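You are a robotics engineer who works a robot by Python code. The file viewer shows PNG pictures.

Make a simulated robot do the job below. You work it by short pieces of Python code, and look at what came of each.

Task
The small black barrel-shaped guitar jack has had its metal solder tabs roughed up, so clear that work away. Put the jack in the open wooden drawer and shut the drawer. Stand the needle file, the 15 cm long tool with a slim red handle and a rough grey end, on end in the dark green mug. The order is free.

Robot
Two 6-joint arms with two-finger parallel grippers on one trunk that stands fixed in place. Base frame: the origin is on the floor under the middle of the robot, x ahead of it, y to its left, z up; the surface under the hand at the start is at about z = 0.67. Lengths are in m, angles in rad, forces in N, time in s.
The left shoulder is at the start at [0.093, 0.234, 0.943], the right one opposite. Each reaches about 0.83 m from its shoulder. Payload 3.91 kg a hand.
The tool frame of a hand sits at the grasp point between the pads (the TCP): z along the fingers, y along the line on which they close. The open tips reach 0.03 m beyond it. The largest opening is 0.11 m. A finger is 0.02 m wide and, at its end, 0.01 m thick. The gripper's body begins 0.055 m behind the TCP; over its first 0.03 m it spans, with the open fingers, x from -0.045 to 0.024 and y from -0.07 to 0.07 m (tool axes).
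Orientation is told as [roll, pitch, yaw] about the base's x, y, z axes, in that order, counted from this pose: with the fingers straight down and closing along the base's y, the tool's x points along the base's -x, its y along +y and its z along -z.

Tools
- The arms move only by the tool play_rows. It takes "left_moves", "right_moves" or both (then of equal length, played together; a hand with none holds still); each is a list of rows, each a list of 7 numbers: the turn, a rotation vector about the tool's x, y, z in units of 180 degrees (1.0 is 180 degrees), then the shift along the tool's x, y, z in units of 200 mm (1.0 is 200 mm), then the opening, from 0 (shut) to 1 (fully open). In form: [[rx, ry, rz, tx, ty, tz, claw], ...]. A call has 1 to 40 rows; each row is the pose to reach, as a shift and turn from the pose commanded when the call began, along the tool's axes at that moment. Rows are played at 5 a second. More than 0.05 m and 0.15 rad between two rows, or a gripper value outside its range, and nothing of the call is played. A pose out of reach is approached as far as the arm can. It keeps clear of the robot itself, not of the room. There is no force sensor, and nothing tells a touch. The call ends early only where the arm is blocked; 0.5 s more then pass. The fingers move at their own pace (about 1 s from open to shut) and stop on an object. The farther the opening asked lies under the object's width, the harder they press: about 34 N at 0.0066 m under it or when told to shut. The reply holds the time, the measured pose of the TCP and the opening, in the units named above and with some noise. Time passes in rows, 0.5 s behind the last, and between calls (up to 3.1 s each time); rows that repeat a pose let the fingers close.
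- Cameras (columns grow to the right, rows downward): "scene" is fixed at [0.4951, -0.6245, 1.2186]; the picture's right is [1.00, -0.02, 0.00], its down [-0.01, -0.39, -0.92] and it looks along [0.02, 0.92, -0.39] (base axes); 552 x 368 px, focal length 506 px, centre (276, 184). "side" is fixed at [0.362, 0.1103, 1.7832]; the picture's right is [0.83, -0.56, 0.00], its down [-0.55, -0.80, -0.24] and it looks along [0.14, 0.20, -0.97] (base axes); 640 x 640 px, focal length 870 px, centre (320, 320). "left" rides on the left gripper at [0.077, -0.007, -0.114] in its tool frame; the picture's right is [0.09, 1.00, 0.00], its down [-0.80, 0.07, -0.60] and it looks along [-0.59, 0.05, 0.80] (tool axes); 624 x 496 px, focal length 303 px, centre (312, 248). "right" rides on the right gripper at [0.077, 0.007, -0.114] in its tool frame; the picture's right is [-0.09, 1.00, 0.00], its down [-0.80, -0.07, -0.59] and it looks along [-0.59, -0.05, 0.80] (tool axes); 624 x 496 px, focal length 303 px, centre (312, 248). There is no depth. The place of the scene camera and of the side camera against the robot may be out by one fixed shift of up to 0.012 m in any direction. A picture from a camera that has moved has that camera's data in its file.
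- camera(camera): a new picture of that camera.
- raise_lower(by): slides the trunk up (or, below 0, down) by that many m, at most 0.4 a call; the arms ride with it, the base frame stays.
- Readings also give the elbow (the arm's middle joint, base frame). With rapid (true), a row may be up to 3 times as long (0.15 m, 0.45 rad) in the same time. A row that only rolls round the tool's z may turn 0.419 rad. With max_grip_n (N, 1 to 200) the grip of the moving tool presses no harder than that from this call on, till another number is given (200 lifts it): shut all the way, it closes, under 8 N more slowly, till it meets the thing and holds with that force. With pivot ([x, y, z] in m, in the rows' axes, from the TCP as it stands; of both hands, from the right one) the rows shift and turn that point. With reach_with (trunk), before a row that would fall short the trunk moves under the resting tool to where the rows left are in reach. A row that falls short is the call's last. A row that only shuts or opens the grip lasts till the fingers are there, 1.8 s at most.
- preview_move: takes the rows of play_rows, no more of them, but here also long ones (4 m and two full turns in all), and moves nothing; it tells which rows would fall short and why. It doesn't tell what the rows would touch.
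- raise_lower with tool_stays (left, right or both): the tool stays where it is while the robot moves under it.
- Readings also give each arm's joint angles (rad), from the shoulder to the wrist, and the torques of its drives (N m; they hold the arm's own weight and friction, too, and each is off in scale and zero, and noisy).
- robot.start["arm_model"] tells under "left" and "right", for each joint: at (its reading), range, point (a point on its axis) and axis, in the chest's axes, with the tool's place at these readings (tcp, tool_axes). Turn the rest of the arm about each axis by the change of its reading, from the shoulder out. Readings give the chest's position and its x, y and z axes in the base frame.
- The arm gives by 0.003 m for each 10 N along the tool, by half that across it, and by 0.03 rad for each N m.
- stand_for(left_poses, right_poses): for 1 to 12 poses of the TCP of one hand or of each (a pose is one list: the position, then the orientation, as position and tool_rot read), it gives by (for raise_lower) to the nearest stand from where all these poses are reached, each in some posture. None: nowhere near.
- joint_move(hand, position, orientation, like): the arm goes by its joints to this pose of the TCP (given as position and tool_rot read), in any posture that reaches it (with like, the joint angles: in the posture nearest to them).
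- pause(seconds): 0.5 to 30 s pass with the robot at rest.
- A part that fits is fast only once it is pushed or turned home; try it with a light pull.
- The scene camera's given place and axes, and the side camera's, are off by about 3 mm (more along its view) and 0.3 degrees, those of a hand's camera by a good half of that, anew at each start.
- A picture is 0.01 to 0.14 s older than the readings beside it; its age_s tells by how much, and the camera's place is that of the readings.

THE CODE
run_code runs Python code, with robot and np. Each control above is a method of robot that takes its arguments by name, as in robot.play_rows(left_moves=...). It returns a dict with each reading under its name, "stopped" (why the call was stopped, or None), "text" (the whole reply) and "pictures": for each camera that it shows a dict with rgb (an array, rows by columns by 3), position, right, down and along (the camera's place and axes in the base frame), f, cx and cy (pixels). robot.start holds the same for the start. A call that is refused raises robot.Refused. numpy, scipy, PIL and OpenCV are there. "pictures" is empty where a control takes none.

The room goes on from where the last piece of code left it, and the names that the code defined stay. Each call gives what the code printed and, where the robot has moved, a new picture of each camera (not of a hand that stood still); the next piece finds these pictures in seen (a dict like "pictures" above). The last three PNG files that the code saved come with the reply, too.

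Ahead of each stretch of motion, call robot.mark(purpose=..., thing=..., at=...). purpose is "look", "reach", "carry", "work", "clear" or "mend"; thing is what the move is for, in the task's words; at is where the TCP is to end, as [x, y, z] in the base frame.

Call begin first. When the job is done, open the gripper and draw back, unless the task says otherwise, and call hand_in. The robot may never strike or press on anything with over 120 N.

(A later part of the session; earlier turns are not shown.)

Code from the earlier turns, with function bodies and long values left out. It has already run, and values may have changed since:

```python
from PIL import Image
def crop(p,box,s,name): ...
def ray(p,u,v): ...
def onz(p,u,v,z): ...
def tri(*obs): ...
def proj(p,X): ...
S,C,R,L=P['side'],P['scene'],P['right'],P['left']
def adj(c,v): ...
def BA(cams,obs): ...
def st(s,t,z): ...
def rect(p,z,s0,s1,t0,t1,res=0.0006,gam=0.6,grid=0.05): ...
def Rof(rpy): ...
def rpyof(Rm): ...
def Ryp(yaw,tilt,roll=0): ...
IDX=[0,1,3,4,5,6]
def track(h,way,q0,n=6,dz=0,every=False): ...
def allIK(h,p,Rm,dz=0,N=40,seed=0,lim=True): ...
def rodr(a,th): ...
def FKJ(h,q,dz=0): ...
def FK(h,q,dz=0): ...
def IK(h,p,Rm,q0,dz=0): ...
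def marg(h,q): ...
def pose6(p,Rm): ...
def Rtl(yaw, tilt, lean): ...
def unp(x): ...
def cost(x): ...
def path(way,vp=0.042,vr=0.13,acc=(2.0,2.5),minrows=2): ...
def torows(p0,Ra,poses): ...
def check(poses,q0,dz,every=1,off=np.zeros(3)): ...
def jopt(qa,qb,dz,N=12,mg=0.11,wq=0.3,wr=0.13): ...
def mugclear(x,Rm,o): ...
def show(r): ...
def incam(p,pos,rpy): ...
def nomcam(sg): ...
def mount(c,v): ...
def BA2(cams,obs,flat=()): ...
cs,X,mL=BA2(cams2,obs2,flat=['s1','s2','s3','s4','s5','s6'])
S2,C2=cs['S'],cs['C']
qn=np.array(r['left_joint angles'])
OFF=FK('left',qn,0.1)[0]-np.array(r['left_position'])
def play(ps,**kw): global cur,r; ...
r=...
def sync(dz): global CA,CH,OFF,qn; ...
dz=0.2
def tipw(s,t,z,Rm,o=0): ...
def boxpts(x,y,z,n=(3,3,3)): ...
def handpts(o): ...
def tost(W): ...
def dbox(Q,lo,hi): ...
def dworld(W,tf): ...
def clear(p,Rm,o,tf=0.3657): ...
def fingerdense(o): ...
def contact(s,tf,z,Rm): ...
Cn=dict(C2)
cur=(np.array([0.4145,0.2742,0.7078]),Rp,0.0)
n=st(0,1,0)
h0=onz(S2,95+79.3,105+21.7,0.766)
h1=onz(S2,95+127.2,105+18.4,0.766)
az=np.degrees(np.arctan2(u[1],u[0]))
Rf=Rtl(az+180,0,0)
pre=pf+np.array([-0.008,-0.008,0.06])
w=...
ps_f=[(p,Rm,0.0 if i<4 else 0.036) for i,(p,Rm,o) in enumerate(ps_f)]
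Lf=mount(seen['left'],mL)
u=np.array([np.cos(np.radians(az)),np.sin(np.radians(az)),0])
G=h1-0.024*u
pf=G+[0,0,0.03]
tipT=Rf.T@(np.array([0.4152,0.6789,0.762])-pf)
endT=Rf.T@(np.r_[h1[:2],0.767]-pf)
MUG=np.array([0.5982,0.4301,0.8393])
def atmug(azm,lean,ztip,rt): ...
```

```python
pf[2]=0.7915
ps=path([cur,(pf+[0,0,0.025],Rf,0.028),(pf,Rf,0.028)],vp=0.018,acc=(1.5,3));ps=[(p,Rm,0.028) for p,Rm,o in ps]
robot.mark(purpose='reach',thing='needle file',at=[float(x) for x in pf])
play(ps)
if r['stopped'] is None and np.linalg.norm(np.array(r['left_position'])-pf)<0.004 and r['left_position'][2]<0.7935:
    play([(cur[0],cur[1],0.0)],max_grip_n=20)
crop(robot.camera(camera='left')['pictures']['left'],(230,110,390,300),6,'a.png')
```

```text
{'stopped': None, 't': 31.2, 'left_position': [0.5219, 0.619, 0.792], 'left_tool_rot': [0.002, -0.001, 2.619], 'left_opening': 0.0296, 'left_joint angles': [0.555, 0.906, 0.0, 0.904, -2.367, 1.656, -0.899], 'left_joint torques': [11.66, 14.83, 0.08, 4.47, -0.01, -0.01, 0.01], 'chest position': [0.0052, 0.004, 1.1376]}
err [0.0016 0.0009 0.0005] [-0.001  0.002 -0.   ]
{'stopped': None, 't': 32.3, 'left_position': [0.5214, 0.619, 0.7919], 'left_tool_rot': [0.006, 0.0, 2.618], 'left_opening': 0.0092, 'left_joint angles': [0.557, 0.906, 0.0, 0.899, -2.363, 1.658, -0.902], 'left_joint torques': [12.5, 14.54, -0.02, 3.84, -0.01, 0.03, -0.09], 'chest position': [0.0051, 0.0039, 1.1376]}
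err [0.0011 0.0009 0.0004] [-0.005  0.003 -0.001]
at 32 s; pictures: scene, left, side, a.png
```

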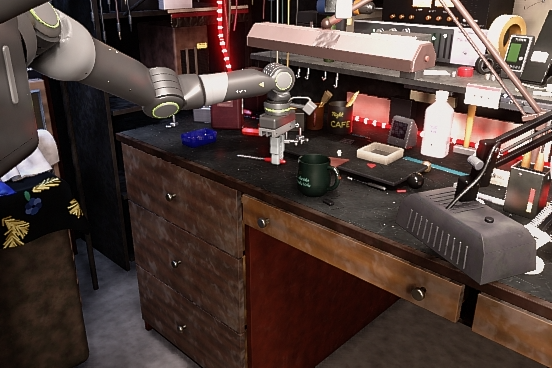

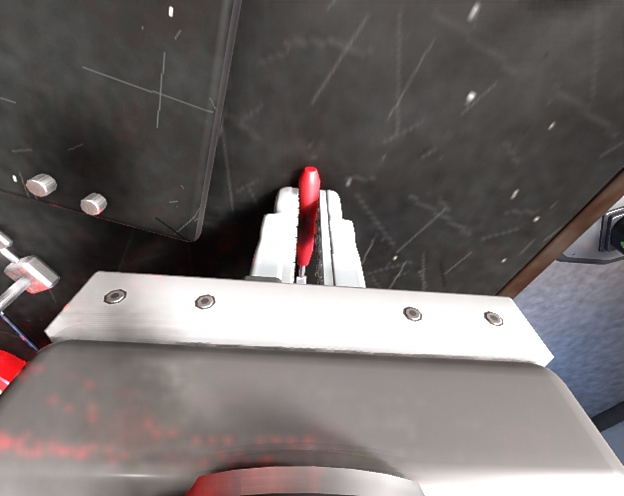

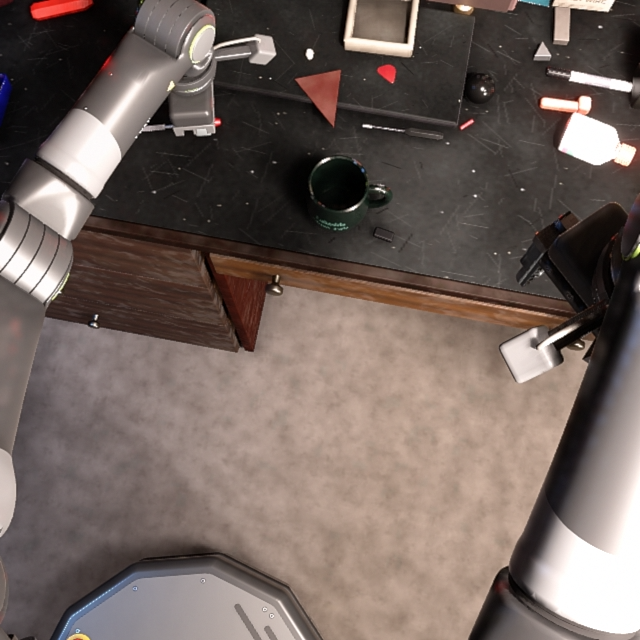

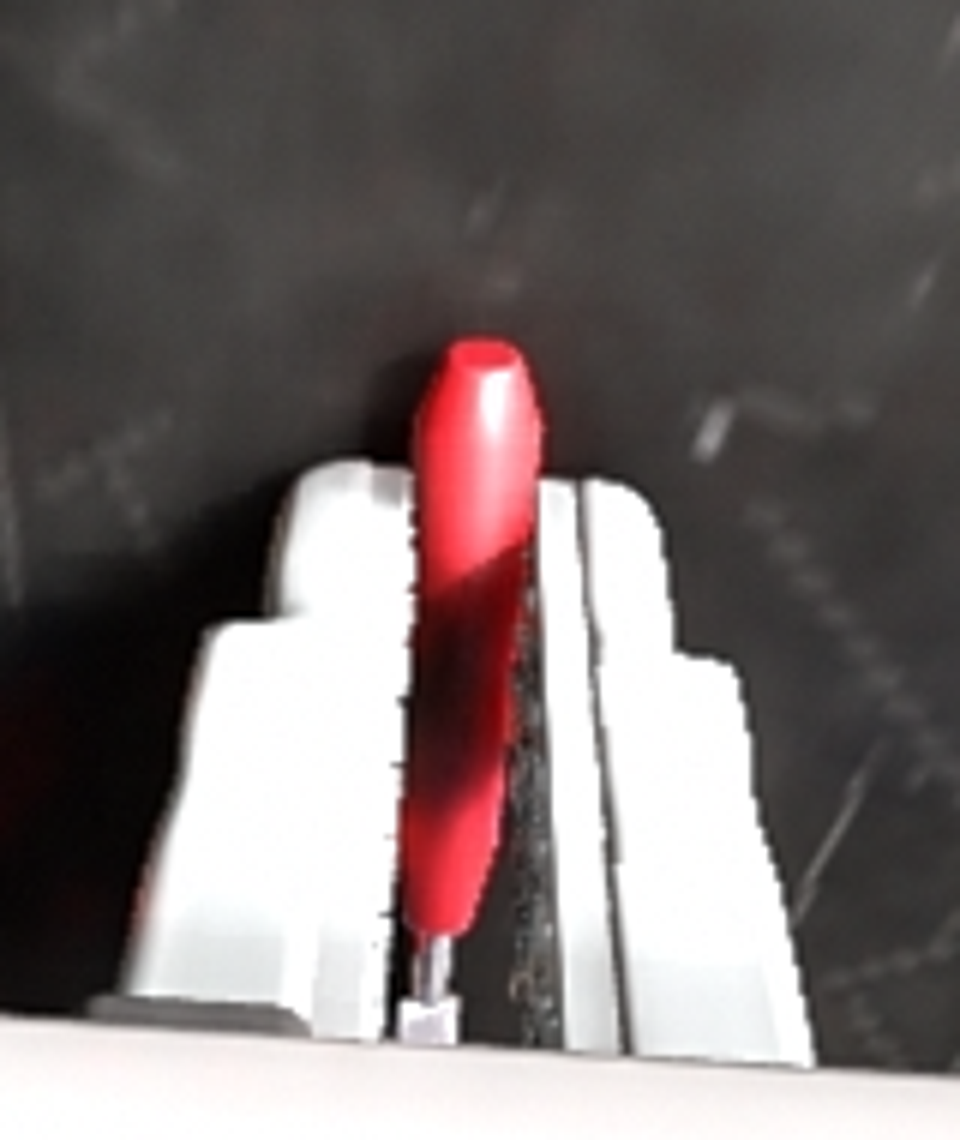

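```python
sync(dz)
pm=np.array(r['left_position']);Rm=Rof(r['left_tool_rot'])
tipT=np.array([-0.1223,0,0.0295]);endT=np.array([0.023,0,0.0255])
pA,RA=atmug(-30,14,0.858,0.008)
w=[cur,(cur[0]+[0,-0.002,0.04],Rtl(az+180,-4,0),0),(np.array([0.545,0.56,0.925]),Rtl(150,-38,0),0),(np.array([0.585,0.47,0.982]),Rtl(150,-68,0),0),(pA,RA,0)]
ps=path(w,vp=0.032,vr=0.125,acc=(2.5,3));check(ps,qn,dz,2,OFF)
for p,Rm,o in ps: tp=p+Rm@tipT;print(tp.round(3),dworld(np.array([p+Rm@(tipT*a+endT*(1-a)) for a in np.linspace(0,1,8)]),0.644),clear(p,Rm,0.01,0.644)[2])
pB,RB=atmug(-30,14,0.768,0.011)
pv=robot.preview_move(left_moves=torows(cur[0],cur[1],ps+path([ps[-1],(pB,RB,0)])))['text'];print(pv)
if 'every row' in pv:
    robot.mark(purpose='carry',thing='needle file',at=[float(x) for x in pB])
    play(ps)
    crop(robot.camera(camera='scene')['pictures']['scene'],(250,70,370,210),8,'a.png')
    crop(robot.camera(camera='side')['pictures']['side'],(270,100,410,240),7,'b.png')
```

```text
0 [0.52  0.618 0.798] [ 0.55  0.92  0.93 -2.35  1.67 -0.89] m 0.34  elb [0.25 0.5  0.98] wr [0.52 0.62 0.99]
2 [0.521 0.614 0.845] [ 0.51  1.01  1.06 -2.16  1.69 -0.82] m 0.32  elb [0.23 0.52 0.99] wr [0.5  0.62 1.04]
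4 [0.53  0.594 0.887] [ 0.41  1.12  1.21 -1.86  1.53 -0.73] m 0.47  elb [0.2  0.55 1.01] wr [0.47 0.63 1.07]
6 [0.541 0.568 0.917] [ 0.31  1.2   1.33 -1.61  1.31 -0.69] m 0.70  elb [0.17 0.56 1.03] wr [0.45 0.62 1.08]
8 [0.556 0.536 0.948] [ 0.22  1.25  1.44 -1.41  1.05 -0.69] m 0.95  elb [0.15 0.57 1.04] wr [0.43 0.61 1.08]
10 [0.574 0.494 0.976] [ 0.18  1.23  1.55 -1.29  0.82 -0.71] m 0.96  elb [0.14 0.56 1.03] wr [0.43 0.58 1.07]
12 [0.597 0.444 0.983] [ 0.21  1.1   1.63 -1.34  0.67 -0.7 ] m 0.89  elb [0.15 0.55 0.99] wr [0.44 0.53 1.04]
14 [0.606 0.426 0.984] [ 0.23  1.04  1.64 -1.4   0.64 -0.69] m 0.87  elb [0.16 0.53 0.97] wr [0.44 0.52 1.03]
worst 0.317
[0.415 0.679 0.767] (0.0072, 'bench') (0.0923, 'bench')
[0.415 0.678 0.782] (0.0223, 'bench') (0.1095, 'bench')
[0.419 0.673 0.802] (0.0417, 'bench') (0.1248, 'mug')
[0.428 0.661 0.812] (0.0518, 'bench') (0.1374, 'mug')
[0.439 0.646 0.817] (0.0565, 'bench') (0.1468, 'mug')
[0.453 0.629 0.82 ] (0.0598, 'bench') (0.1548, 'mug')
[0.468 0.61  0.824] (0.0636, 'bench') (0.1622, 'mug')
[0.485 0.589 0.829] (0.0695, 'bench') (0.1661, 'mug')
[0.504 0.566 0.838] (0.0776, 'bench') (0.163, 'mug')
[0.524 0.54  0.846] (0.0811, 'mug') (0.156, 'mug')
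[0.547 0.51  0.854] (0.0549, 'mug') (0.1465, 'mug')
[0.571 0.476 0.858] (0.0208, 'mug') (0.1308, 'mug')
[0.591 0.448 0.858] (0.0179, 'mug') (0.1138, 'mug')
[0.602 0.432 0.858] (0.018, 'mug') (0.1048, 'mug')
[0.605 0.426 0.858] (0.018, 'mug') (0.1022, 'mug')
every row is in reach
{'stopped': None, 't': 35.7, 'left_position': [0.6084, 0.4243, 0.9848], 'left_tool_rot': [0.02, 1.328, 2.635], 'left_opening': 0.0091, 'left_joint angles': [0.234, 1.03, 0.0, 1.644, -1.407, 0.639, -0.679], 'left_joint torques': [9.03, 14.27, 0.04, 3.51, 0.31, -0.81, 0.01], 'chest position': [0.0048, 0.0038, 1.1376]}
err [ 0.0024 -0.0013  0.001 ] [-0.005  0.001 -0.002]
at 36 s; pictures: scene, left, side, a.png, b.png
```

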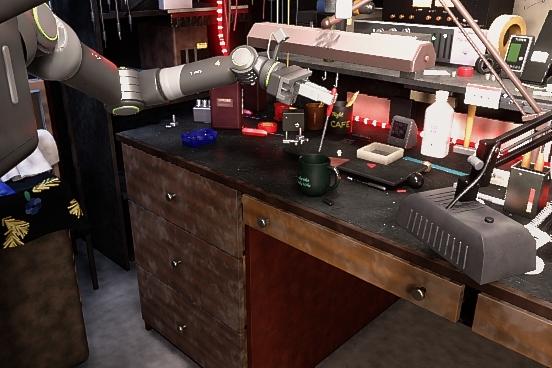

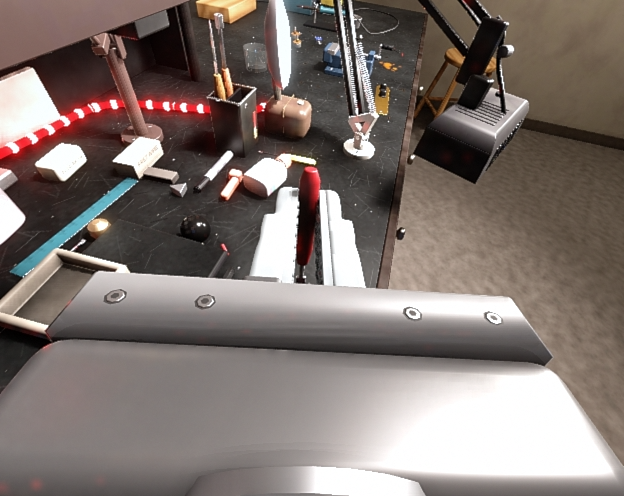

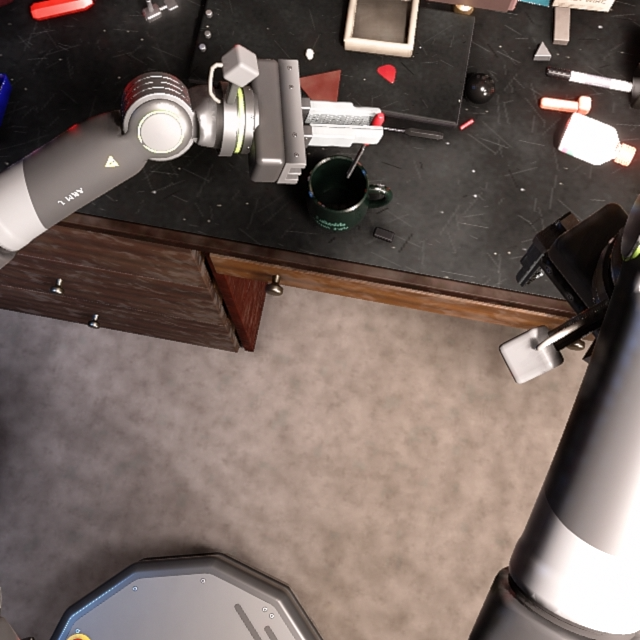

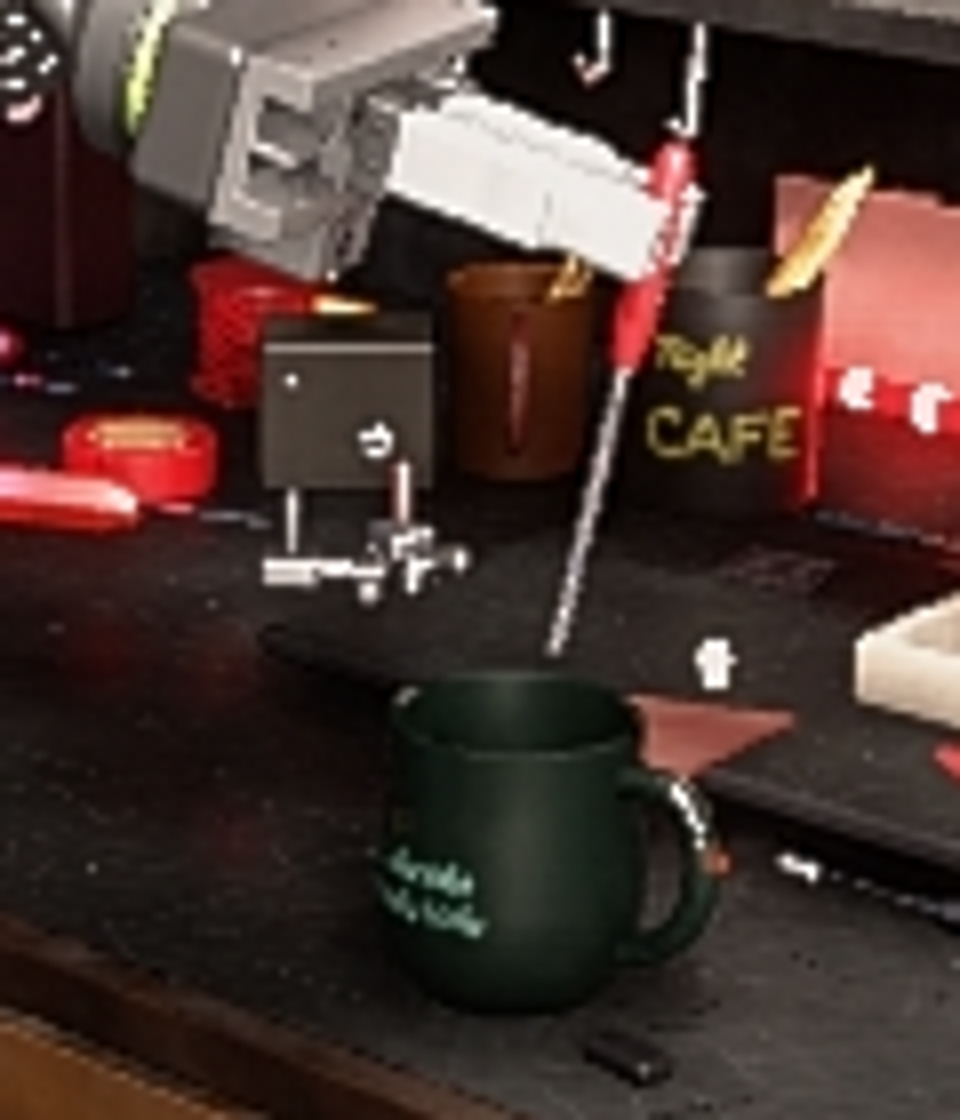

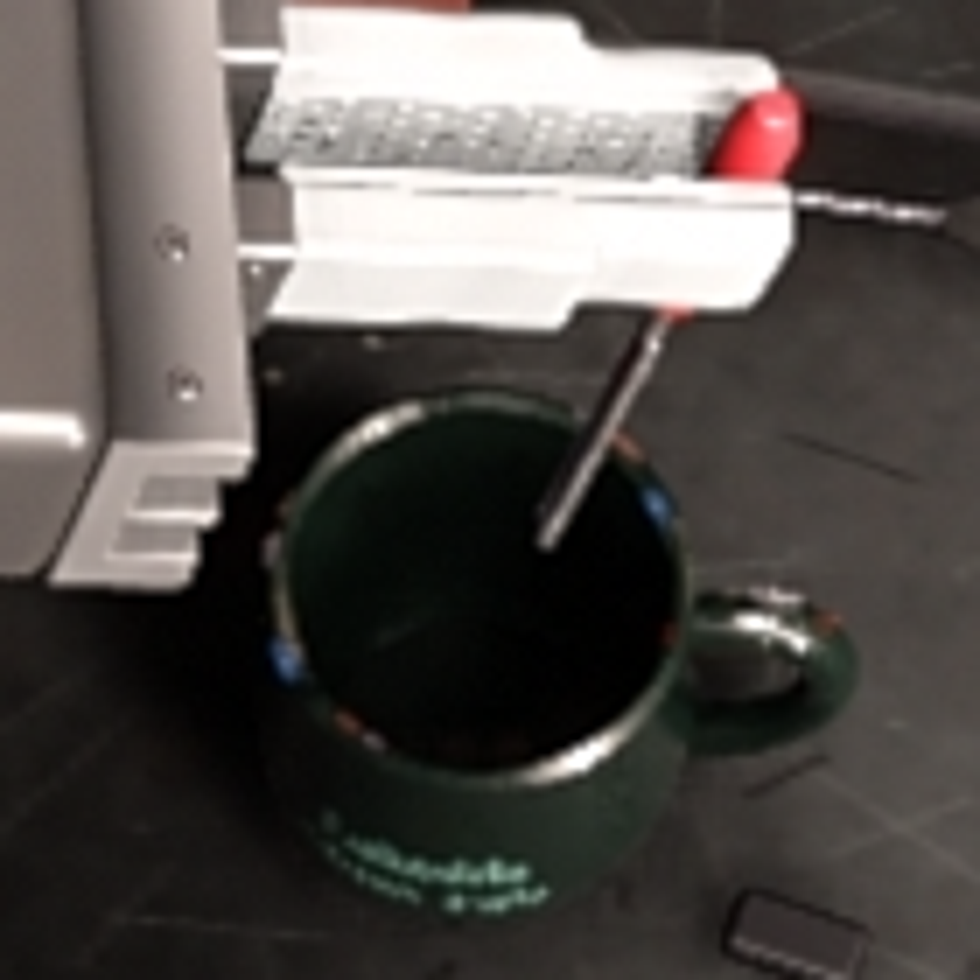

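```python
tp=tri((C2,250+552/8,70+657/8),(S2,270+545/7,100+548/7));print(tp)
en=tri((C2,250+677/8,70+147/8),(S2,270+778/7,100+105/7));print(en)
rc=tri((C2,250+517/8,70+714/8),(S2,270+484/7,100+589/7));print('rim',rc)
pm=np.array(r['left_position']);Rm=Rof(r['left_tool_rot'])
print(pm+Rm@tipT,pm+Rm@endT,Rm.T@(tp[0]-pm),Rm.T@(en[0]-pm))
print('inner r',np.linalg.norm(onz(S2,270+293/7,100+590/7,0.839)-onz(S2,270+677/7,100+590/7,0.839))/2)
im=np.asarray(S['rgb']).astype(float)[150:215,305:372];im=(255*np.clip(im/60,0,1)**0.6).astype(np.uint8)
Image.fromarray(im).resize((67*12,65*12),Image.BICUBIC).save('a.png')
for z in(0.765,0.77): print(z,[((np.array(proj(S2,[MUG[0]+rr*np.cos(a),MUG[1]+rr*np.sin(a),z]))-[305,150])*12).round() for rr in(0.025,0.03) for a in np.radians([56,86,116])])
```

```text
(array([0.6059, 0.4231, 0.8588]), [0.0004, 0.0004])
(array([0.6321, 0.412 , 1.0013]), [0.0001, 0.0001])
rim (array([0.5979, 0.4289, 0.8402]), [0.0, 0.0])
[0.60743689 0.42415972 0.85899621] [0.63462662 0.40916379 1.00099597] [-0.12268993  0.00168715  0.02877542] [ 0.02243312 -0.00118275  0.02192228]
inner r 0.031909326118914366
0.765 [array([386., 459.]), array([266., 489.]), array([179., 572.]), array([385., 414.]), array([242., 451.]), array([137., 550.])]
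0.77 [array([387., 440.]), array([267., 471.]), array([179., 554.]), array([386., 395.]), array([242., 432.]), array([137., 531.])]
at 36 s; pictures: a.png
```

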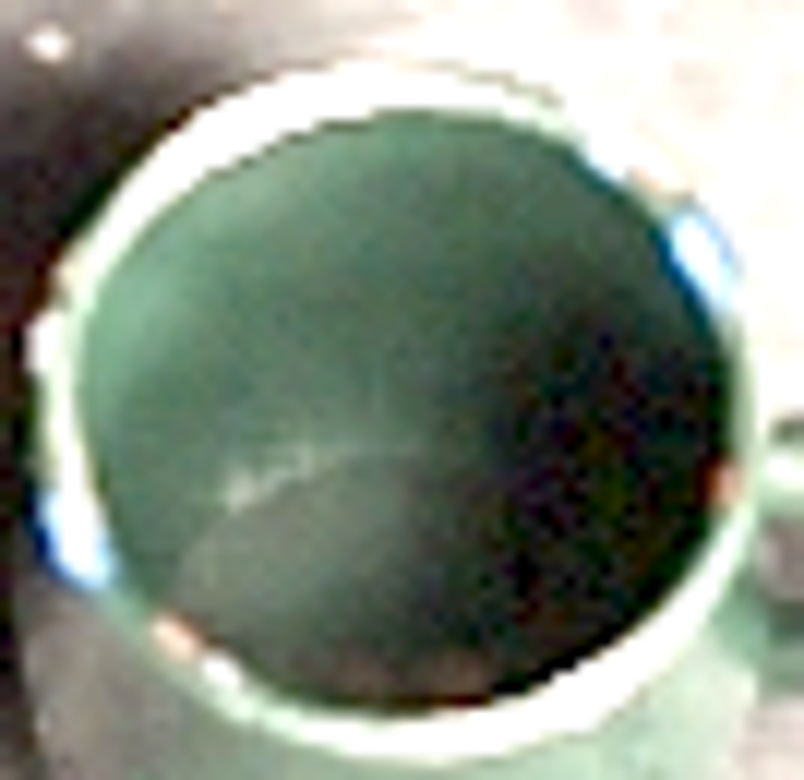

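```python
dv=np.array([np.cos(np.radians(-30)),np.sin(np.radians(-30)),0])
pB=cur[0]+0.003*dv+[0.0004,0.0007,-0.092]
ps=path([cur,(pB,cur[1],0)],vp=0.018,acc=(2,4.5))
robot.mark(purpose='carry',thing='needle file',at=[float(x) for x in pB])
play(ps)
crop(robot.camera(camera='scene')['pictures']['scene'],(250,90,370,210),8,'a.png')
crop(robot.camera(camera='side')['pictures']['side'],(270,100,410,240),7,'b.png')
```

```text
{'stopped': None, 't': 37.7, 'left_position': [0.6102, 0.4252, 0.8926], 'left_tool_rot': [0.017, 1.328, 2.637], 'left_opening': 0.0091, 'left_joint angles': [0.19, 0.853, 0.0, 1.494, -1.339, 0.649, -0.986], 'left_joint torques': [8.94, 13.01, 0.04, 4.26, 0.53, -0.49, -0.05], 'chest position': [0.0048, 0.0037, 1.1376]}
err [0.0012 0.0004 0.0008] [-0.004  0.001  0.003]
at 38 s; pictures: scene, left, side, a.png, b.png
```

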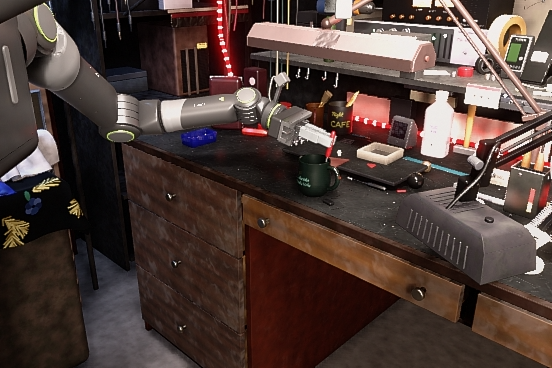

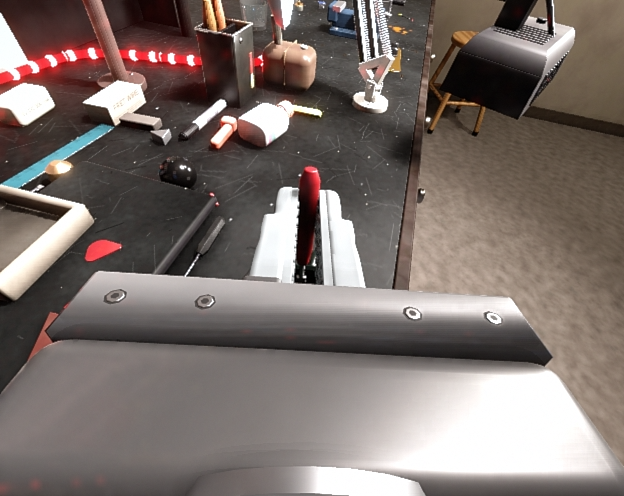

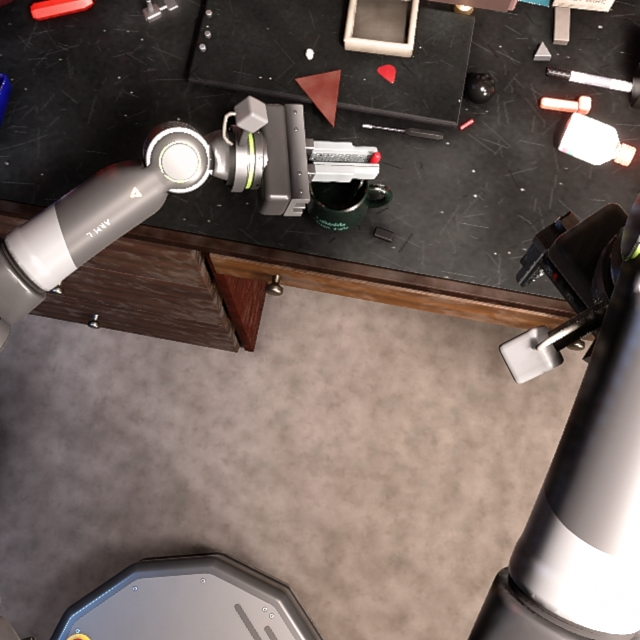

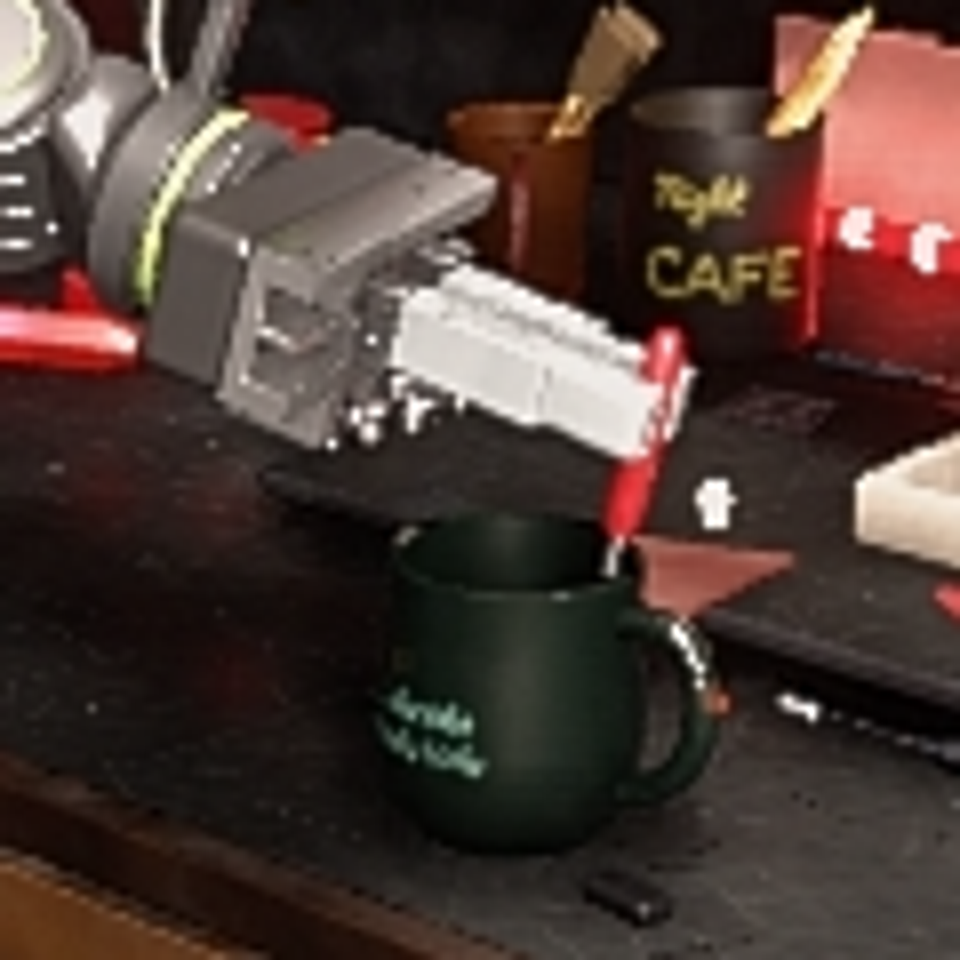

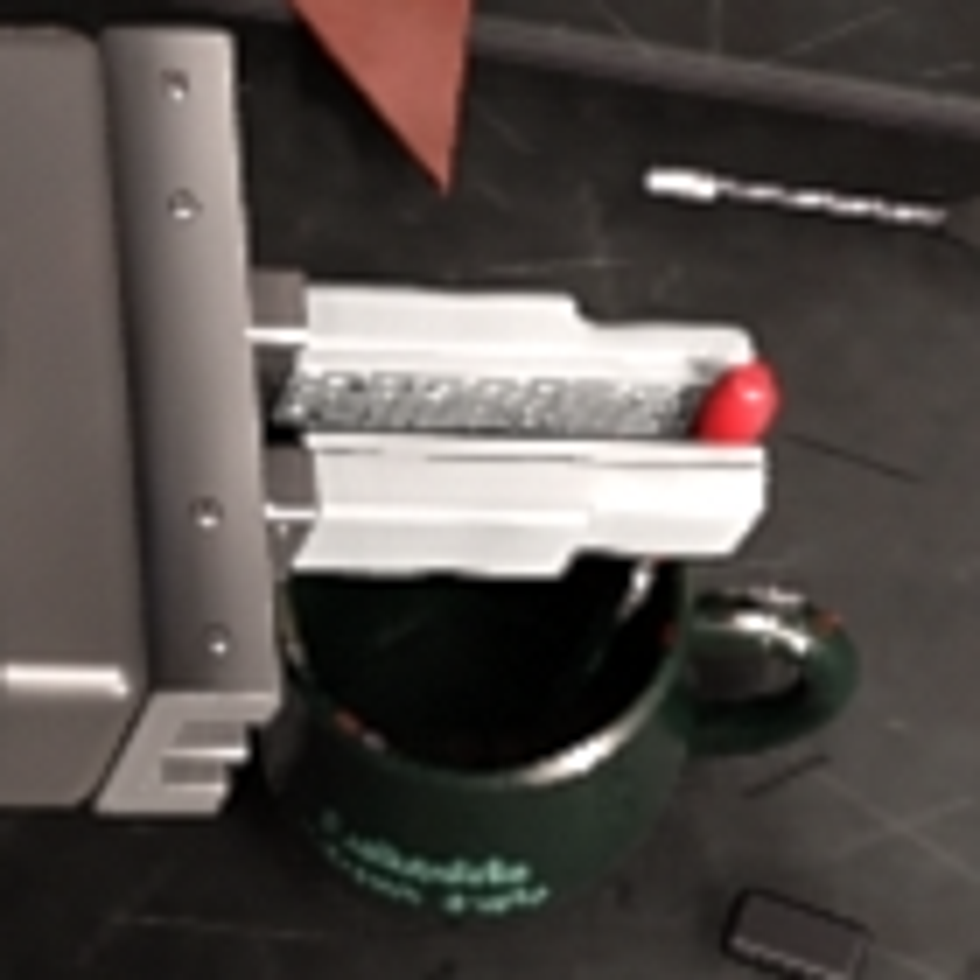

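```python
sync(dz)
zt=cur[1][:,2]
pE=cur[0]-0.11*zt+[0,0,0.025]
ps=path([(cur[0],cur[1],0.045),(cur[0]-0.035*zt+[0,0,0.002],cur[1],0.045),(pE,cur[1],0.045)],vp=0.025,acc=(2,2.5))
ps=[(p,Rm,0.045 if i<2 else 0.11) for i,(p,Rm,o) in enumerate(ps)]
check(ps,qn,dz,2,OFF);print([clear(p,Rm,o,0.644)[2] for p,Rm,o in ps])
pv=robot.preview_move(left_moves=torows(cur[0],cur[1],ps))['text'];print(pv)
robot.mark(purpose='clear',thing='needle file',at=[float(x) for x in pE])
play([(cur[0],cur[1],0.045)])
if 'every row' in pv and r['left_opening']>0.035:
    play(ps)
crop(robot.camera(camera='scene')['pictures']['scene'],(250,90,370,210),8,'a.png')
crop(robot.camera(camera='side')['pictures']['side'],(270,100,410,240),7,'b.png')
```

```text
0 [0.605 0.427 0.893] [ 0.17  0.87  1.51 -1.32  0.64 -0.99] m 1.01  elb [0.15 0.5  0.92] wr [0.44 0.52 0.94]
2 [0.575 0.445 0.904] [ 0.07  0.97  1.58 -1.17  0.59 -1.04] m 0.94  elb [0.12 0.53 0.94] wr [0.41 0.54 0.95]
4 [0.543 0.463 0.923] [-0.05  1.12  1.64 -0.93  0.52 -1.15] m 0.87  elb [0.09 0.55 0.99] wr [0.38 0.55 0.97]
6 [0.519 0.477 0.941] [-0.16  1.26  1.69 -0.64  0.46 -1.34] m 0.82  elb [0.07 0.57 1.03] wr [0.36 0.57 0.99]
7 [0.517 0.478 0.943] [-0.17  1.28  1.69 -0.59  0.45 -1.37] m 0.82  elb [0.07 0.57 1.04] wr [0.35 0.57 0.99]
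worst 0.819
[(0.0274, 'mug'), (0.0406, 'mug'), (0.0604, 'mug'), (0.0809, 'mug'), (0.1017, 'mug'), (0.1214, 'mug'), (0.1338, 'bench'), (0.1363, 'bench')]
every row is in reach
{'stopped': None, 't': 38.6, 'left_position': [0.6103, 0.4252, 0.8922], 'left_tool_rot': [0.025, 1.327, 2.642], 'left_opening': 0.045, 'left_joint angles': [0.192, 0.852, 0.0, 1.492, -1.337, 0.649, -0.986], 'left_joint torques': [9.38, 13.46, -0.01, 4.39, 0.51, -0.51, -0.05], 'chest position': [0.0047, 0.0037, 1.1376]}
err [0.0013 0.0004 0.0004] [-0.006  0.002 -0.   ]
{'stopped': None, 't': 40.5, 'left_position': [0.5179, 0.4777, 0.9434], 'left_tool_rot': [0.003, 1.323, 2.618], 'left_opening': 0.11, 'left_joint angles': [-0.161, 1.272, 0.0, 1.688, -0.623, 0.463, -1.346], 'left_joint torques': [5.79, 15.43, 0.0, 1.79, 0.36, -0.11, 0.0], 'chest position': [0.0048, 0.003, 1.1373]}
err [ 0.0014 -0.0005 -0.    ] [ 0.001  0.003 -0.003]
at 41 s; pictures: scene, left, side, a.png, b.png
```

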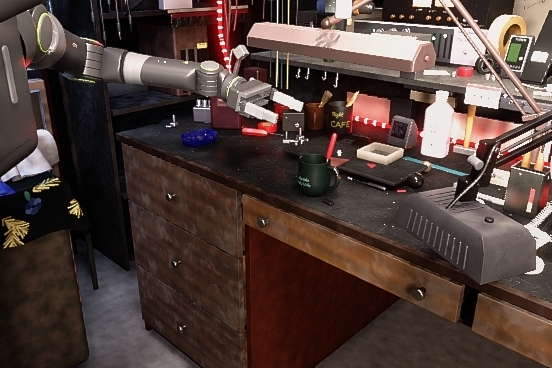

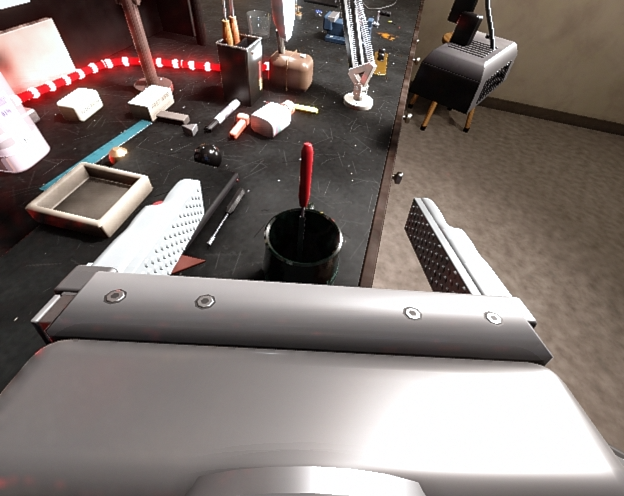

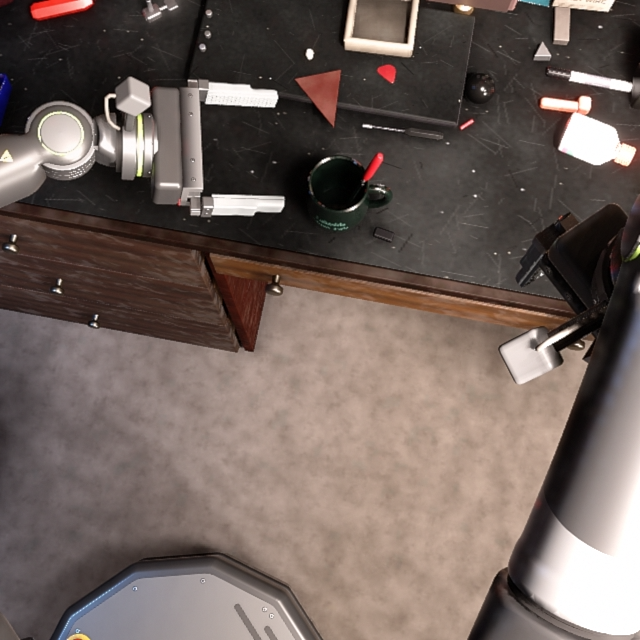

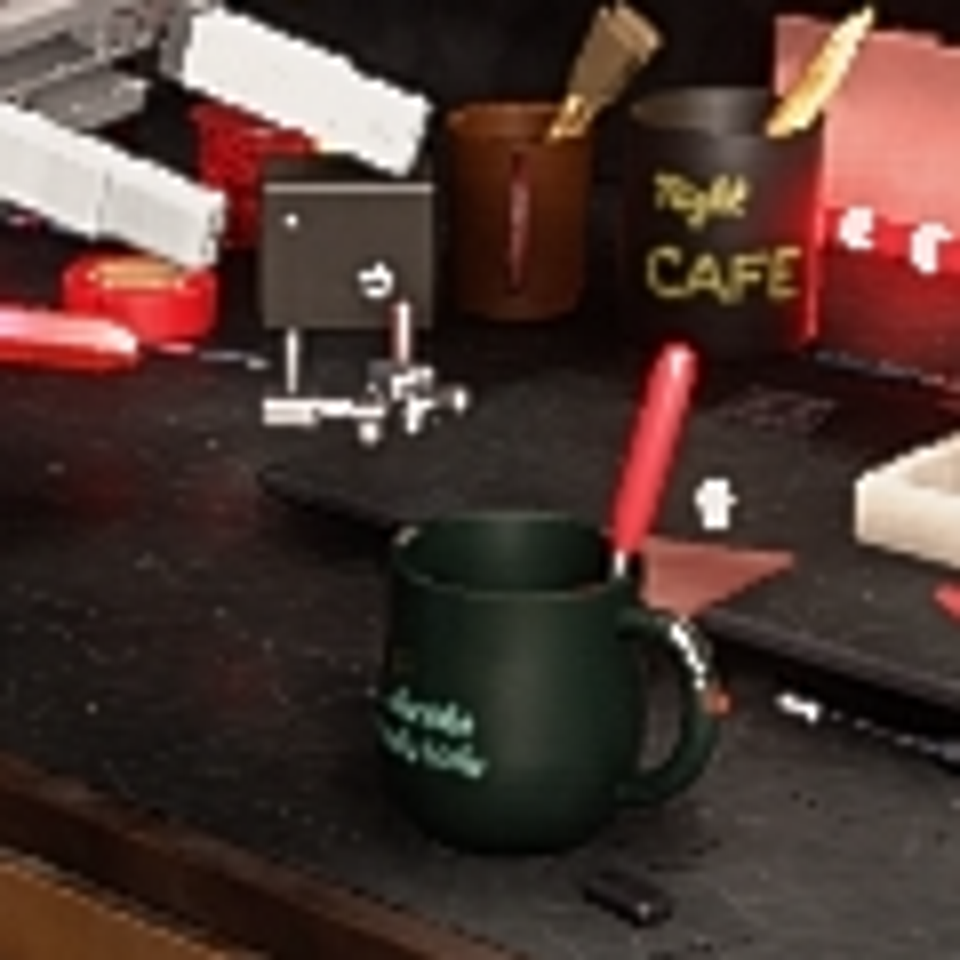

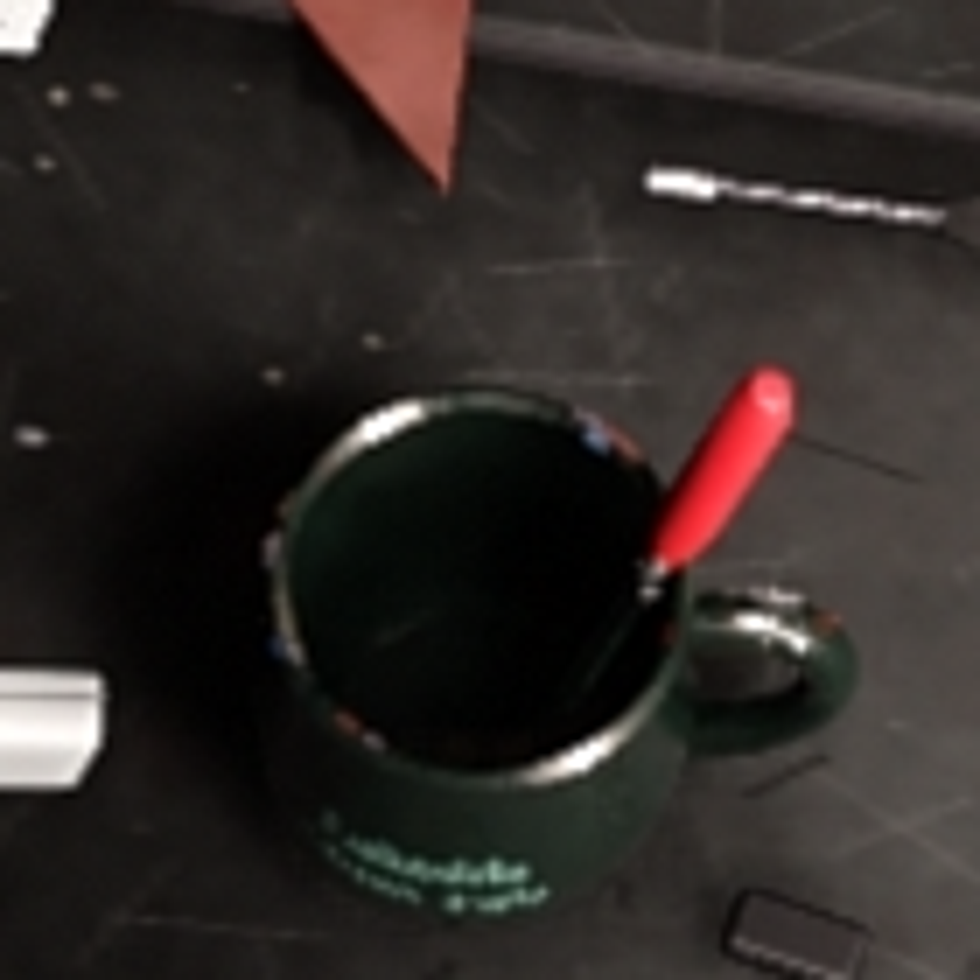

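```python
def redc(p,box):
    a=np.asarray(p['rgb']).astype(float)[box[1]:box[3],box[0]:box[2]];m=(a[...,0]>150)&(a[...,0]>2*a[...,1]);ys,xs=np.nonzero(m);return round(xs.mean()+box[0],2),round(ys.mean()+box[1],2),m.sum()
print(redc(seen['side'],(360,145,395,186)))
robot.pause(seconds=3)
s_=robot.camera(camera='side')['pictures']['side'];c_=robot.camera(camera='scene')['pictures']['scene']
print(redc(s_,(360,145,395,186)))
e1=tri((C2,250+680/8,90+352/8),(S2,270+772/7,100+385/7))[0];e0=tri((C2,250+622/8,90+550/8),(S2,270+665/7,100+565/7))[0]
d=(e1-e0)/np.linalg.norm(e1-e0);print('lean deg',np.degrees(np.arccos(d[2])),'tip',e1-0.1455*d)
Cn['rgb']=c_['rgb'];Image.fromarray(rect(Cn,0.733,0.3,0.7,0.553,0.723,res=0.0004,grid=0.01,gam=0.5)).save('c.png')
Image.fromarray(np.vstack([np.asarray(S['rgb'])[:300],np.asarray(s_['rgb'])[:300]])).resize((1280,1200)).save('a.png')
```

```text
(np.float64(373.73), np.float64(166.26), np.int64(203))
(np.float64(373.73), np.float64(166.24), np.int64(204))
lean deg 13.658746701955085 tip [0.60430107 0.41803578 0.76271483]
at 44 s; pictures: scene, side, c.png, a.png
```

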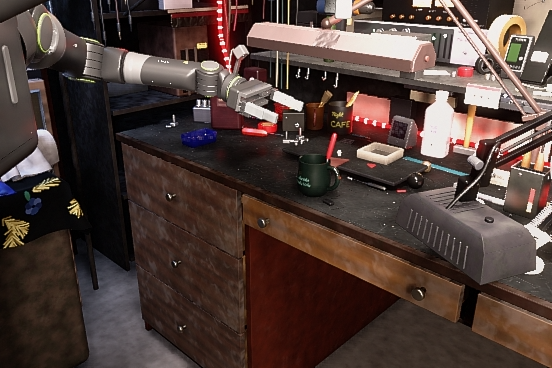

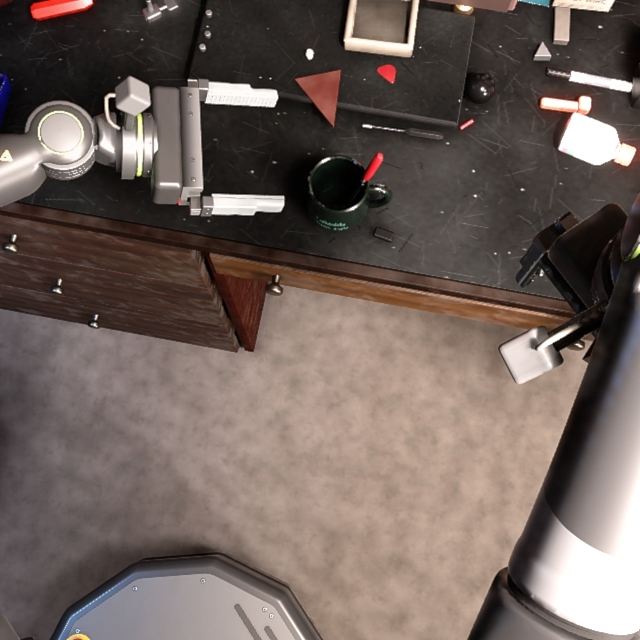

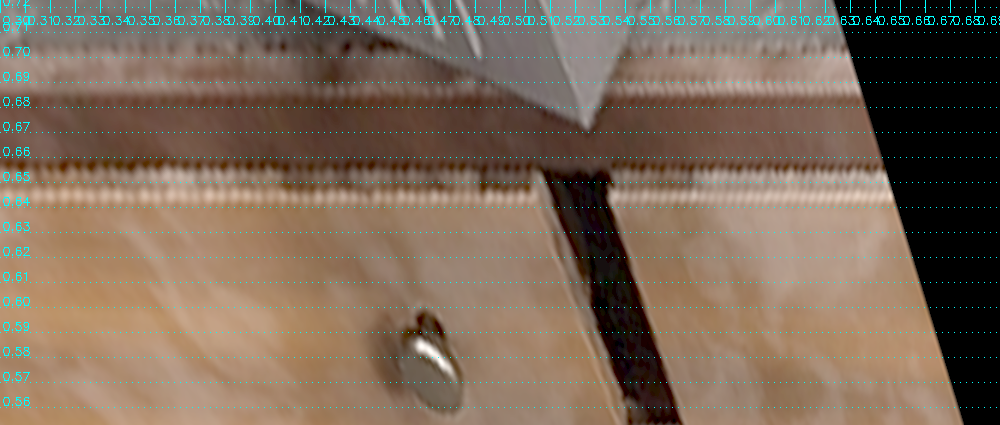

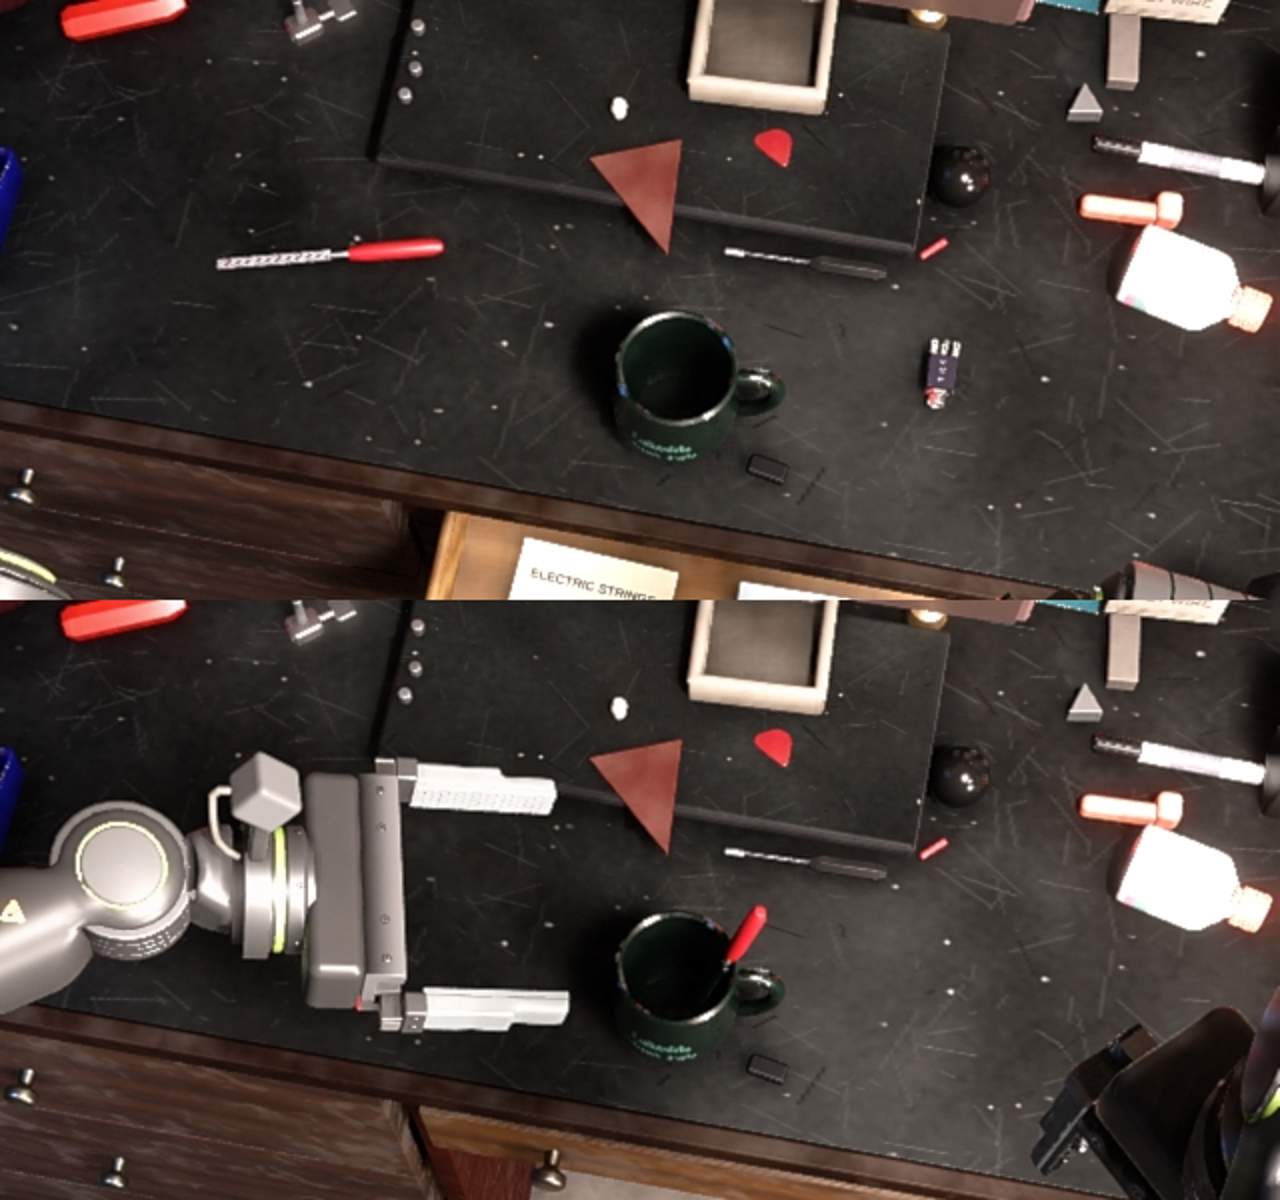

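Request:
hand_in()

```text
Handed in.
```

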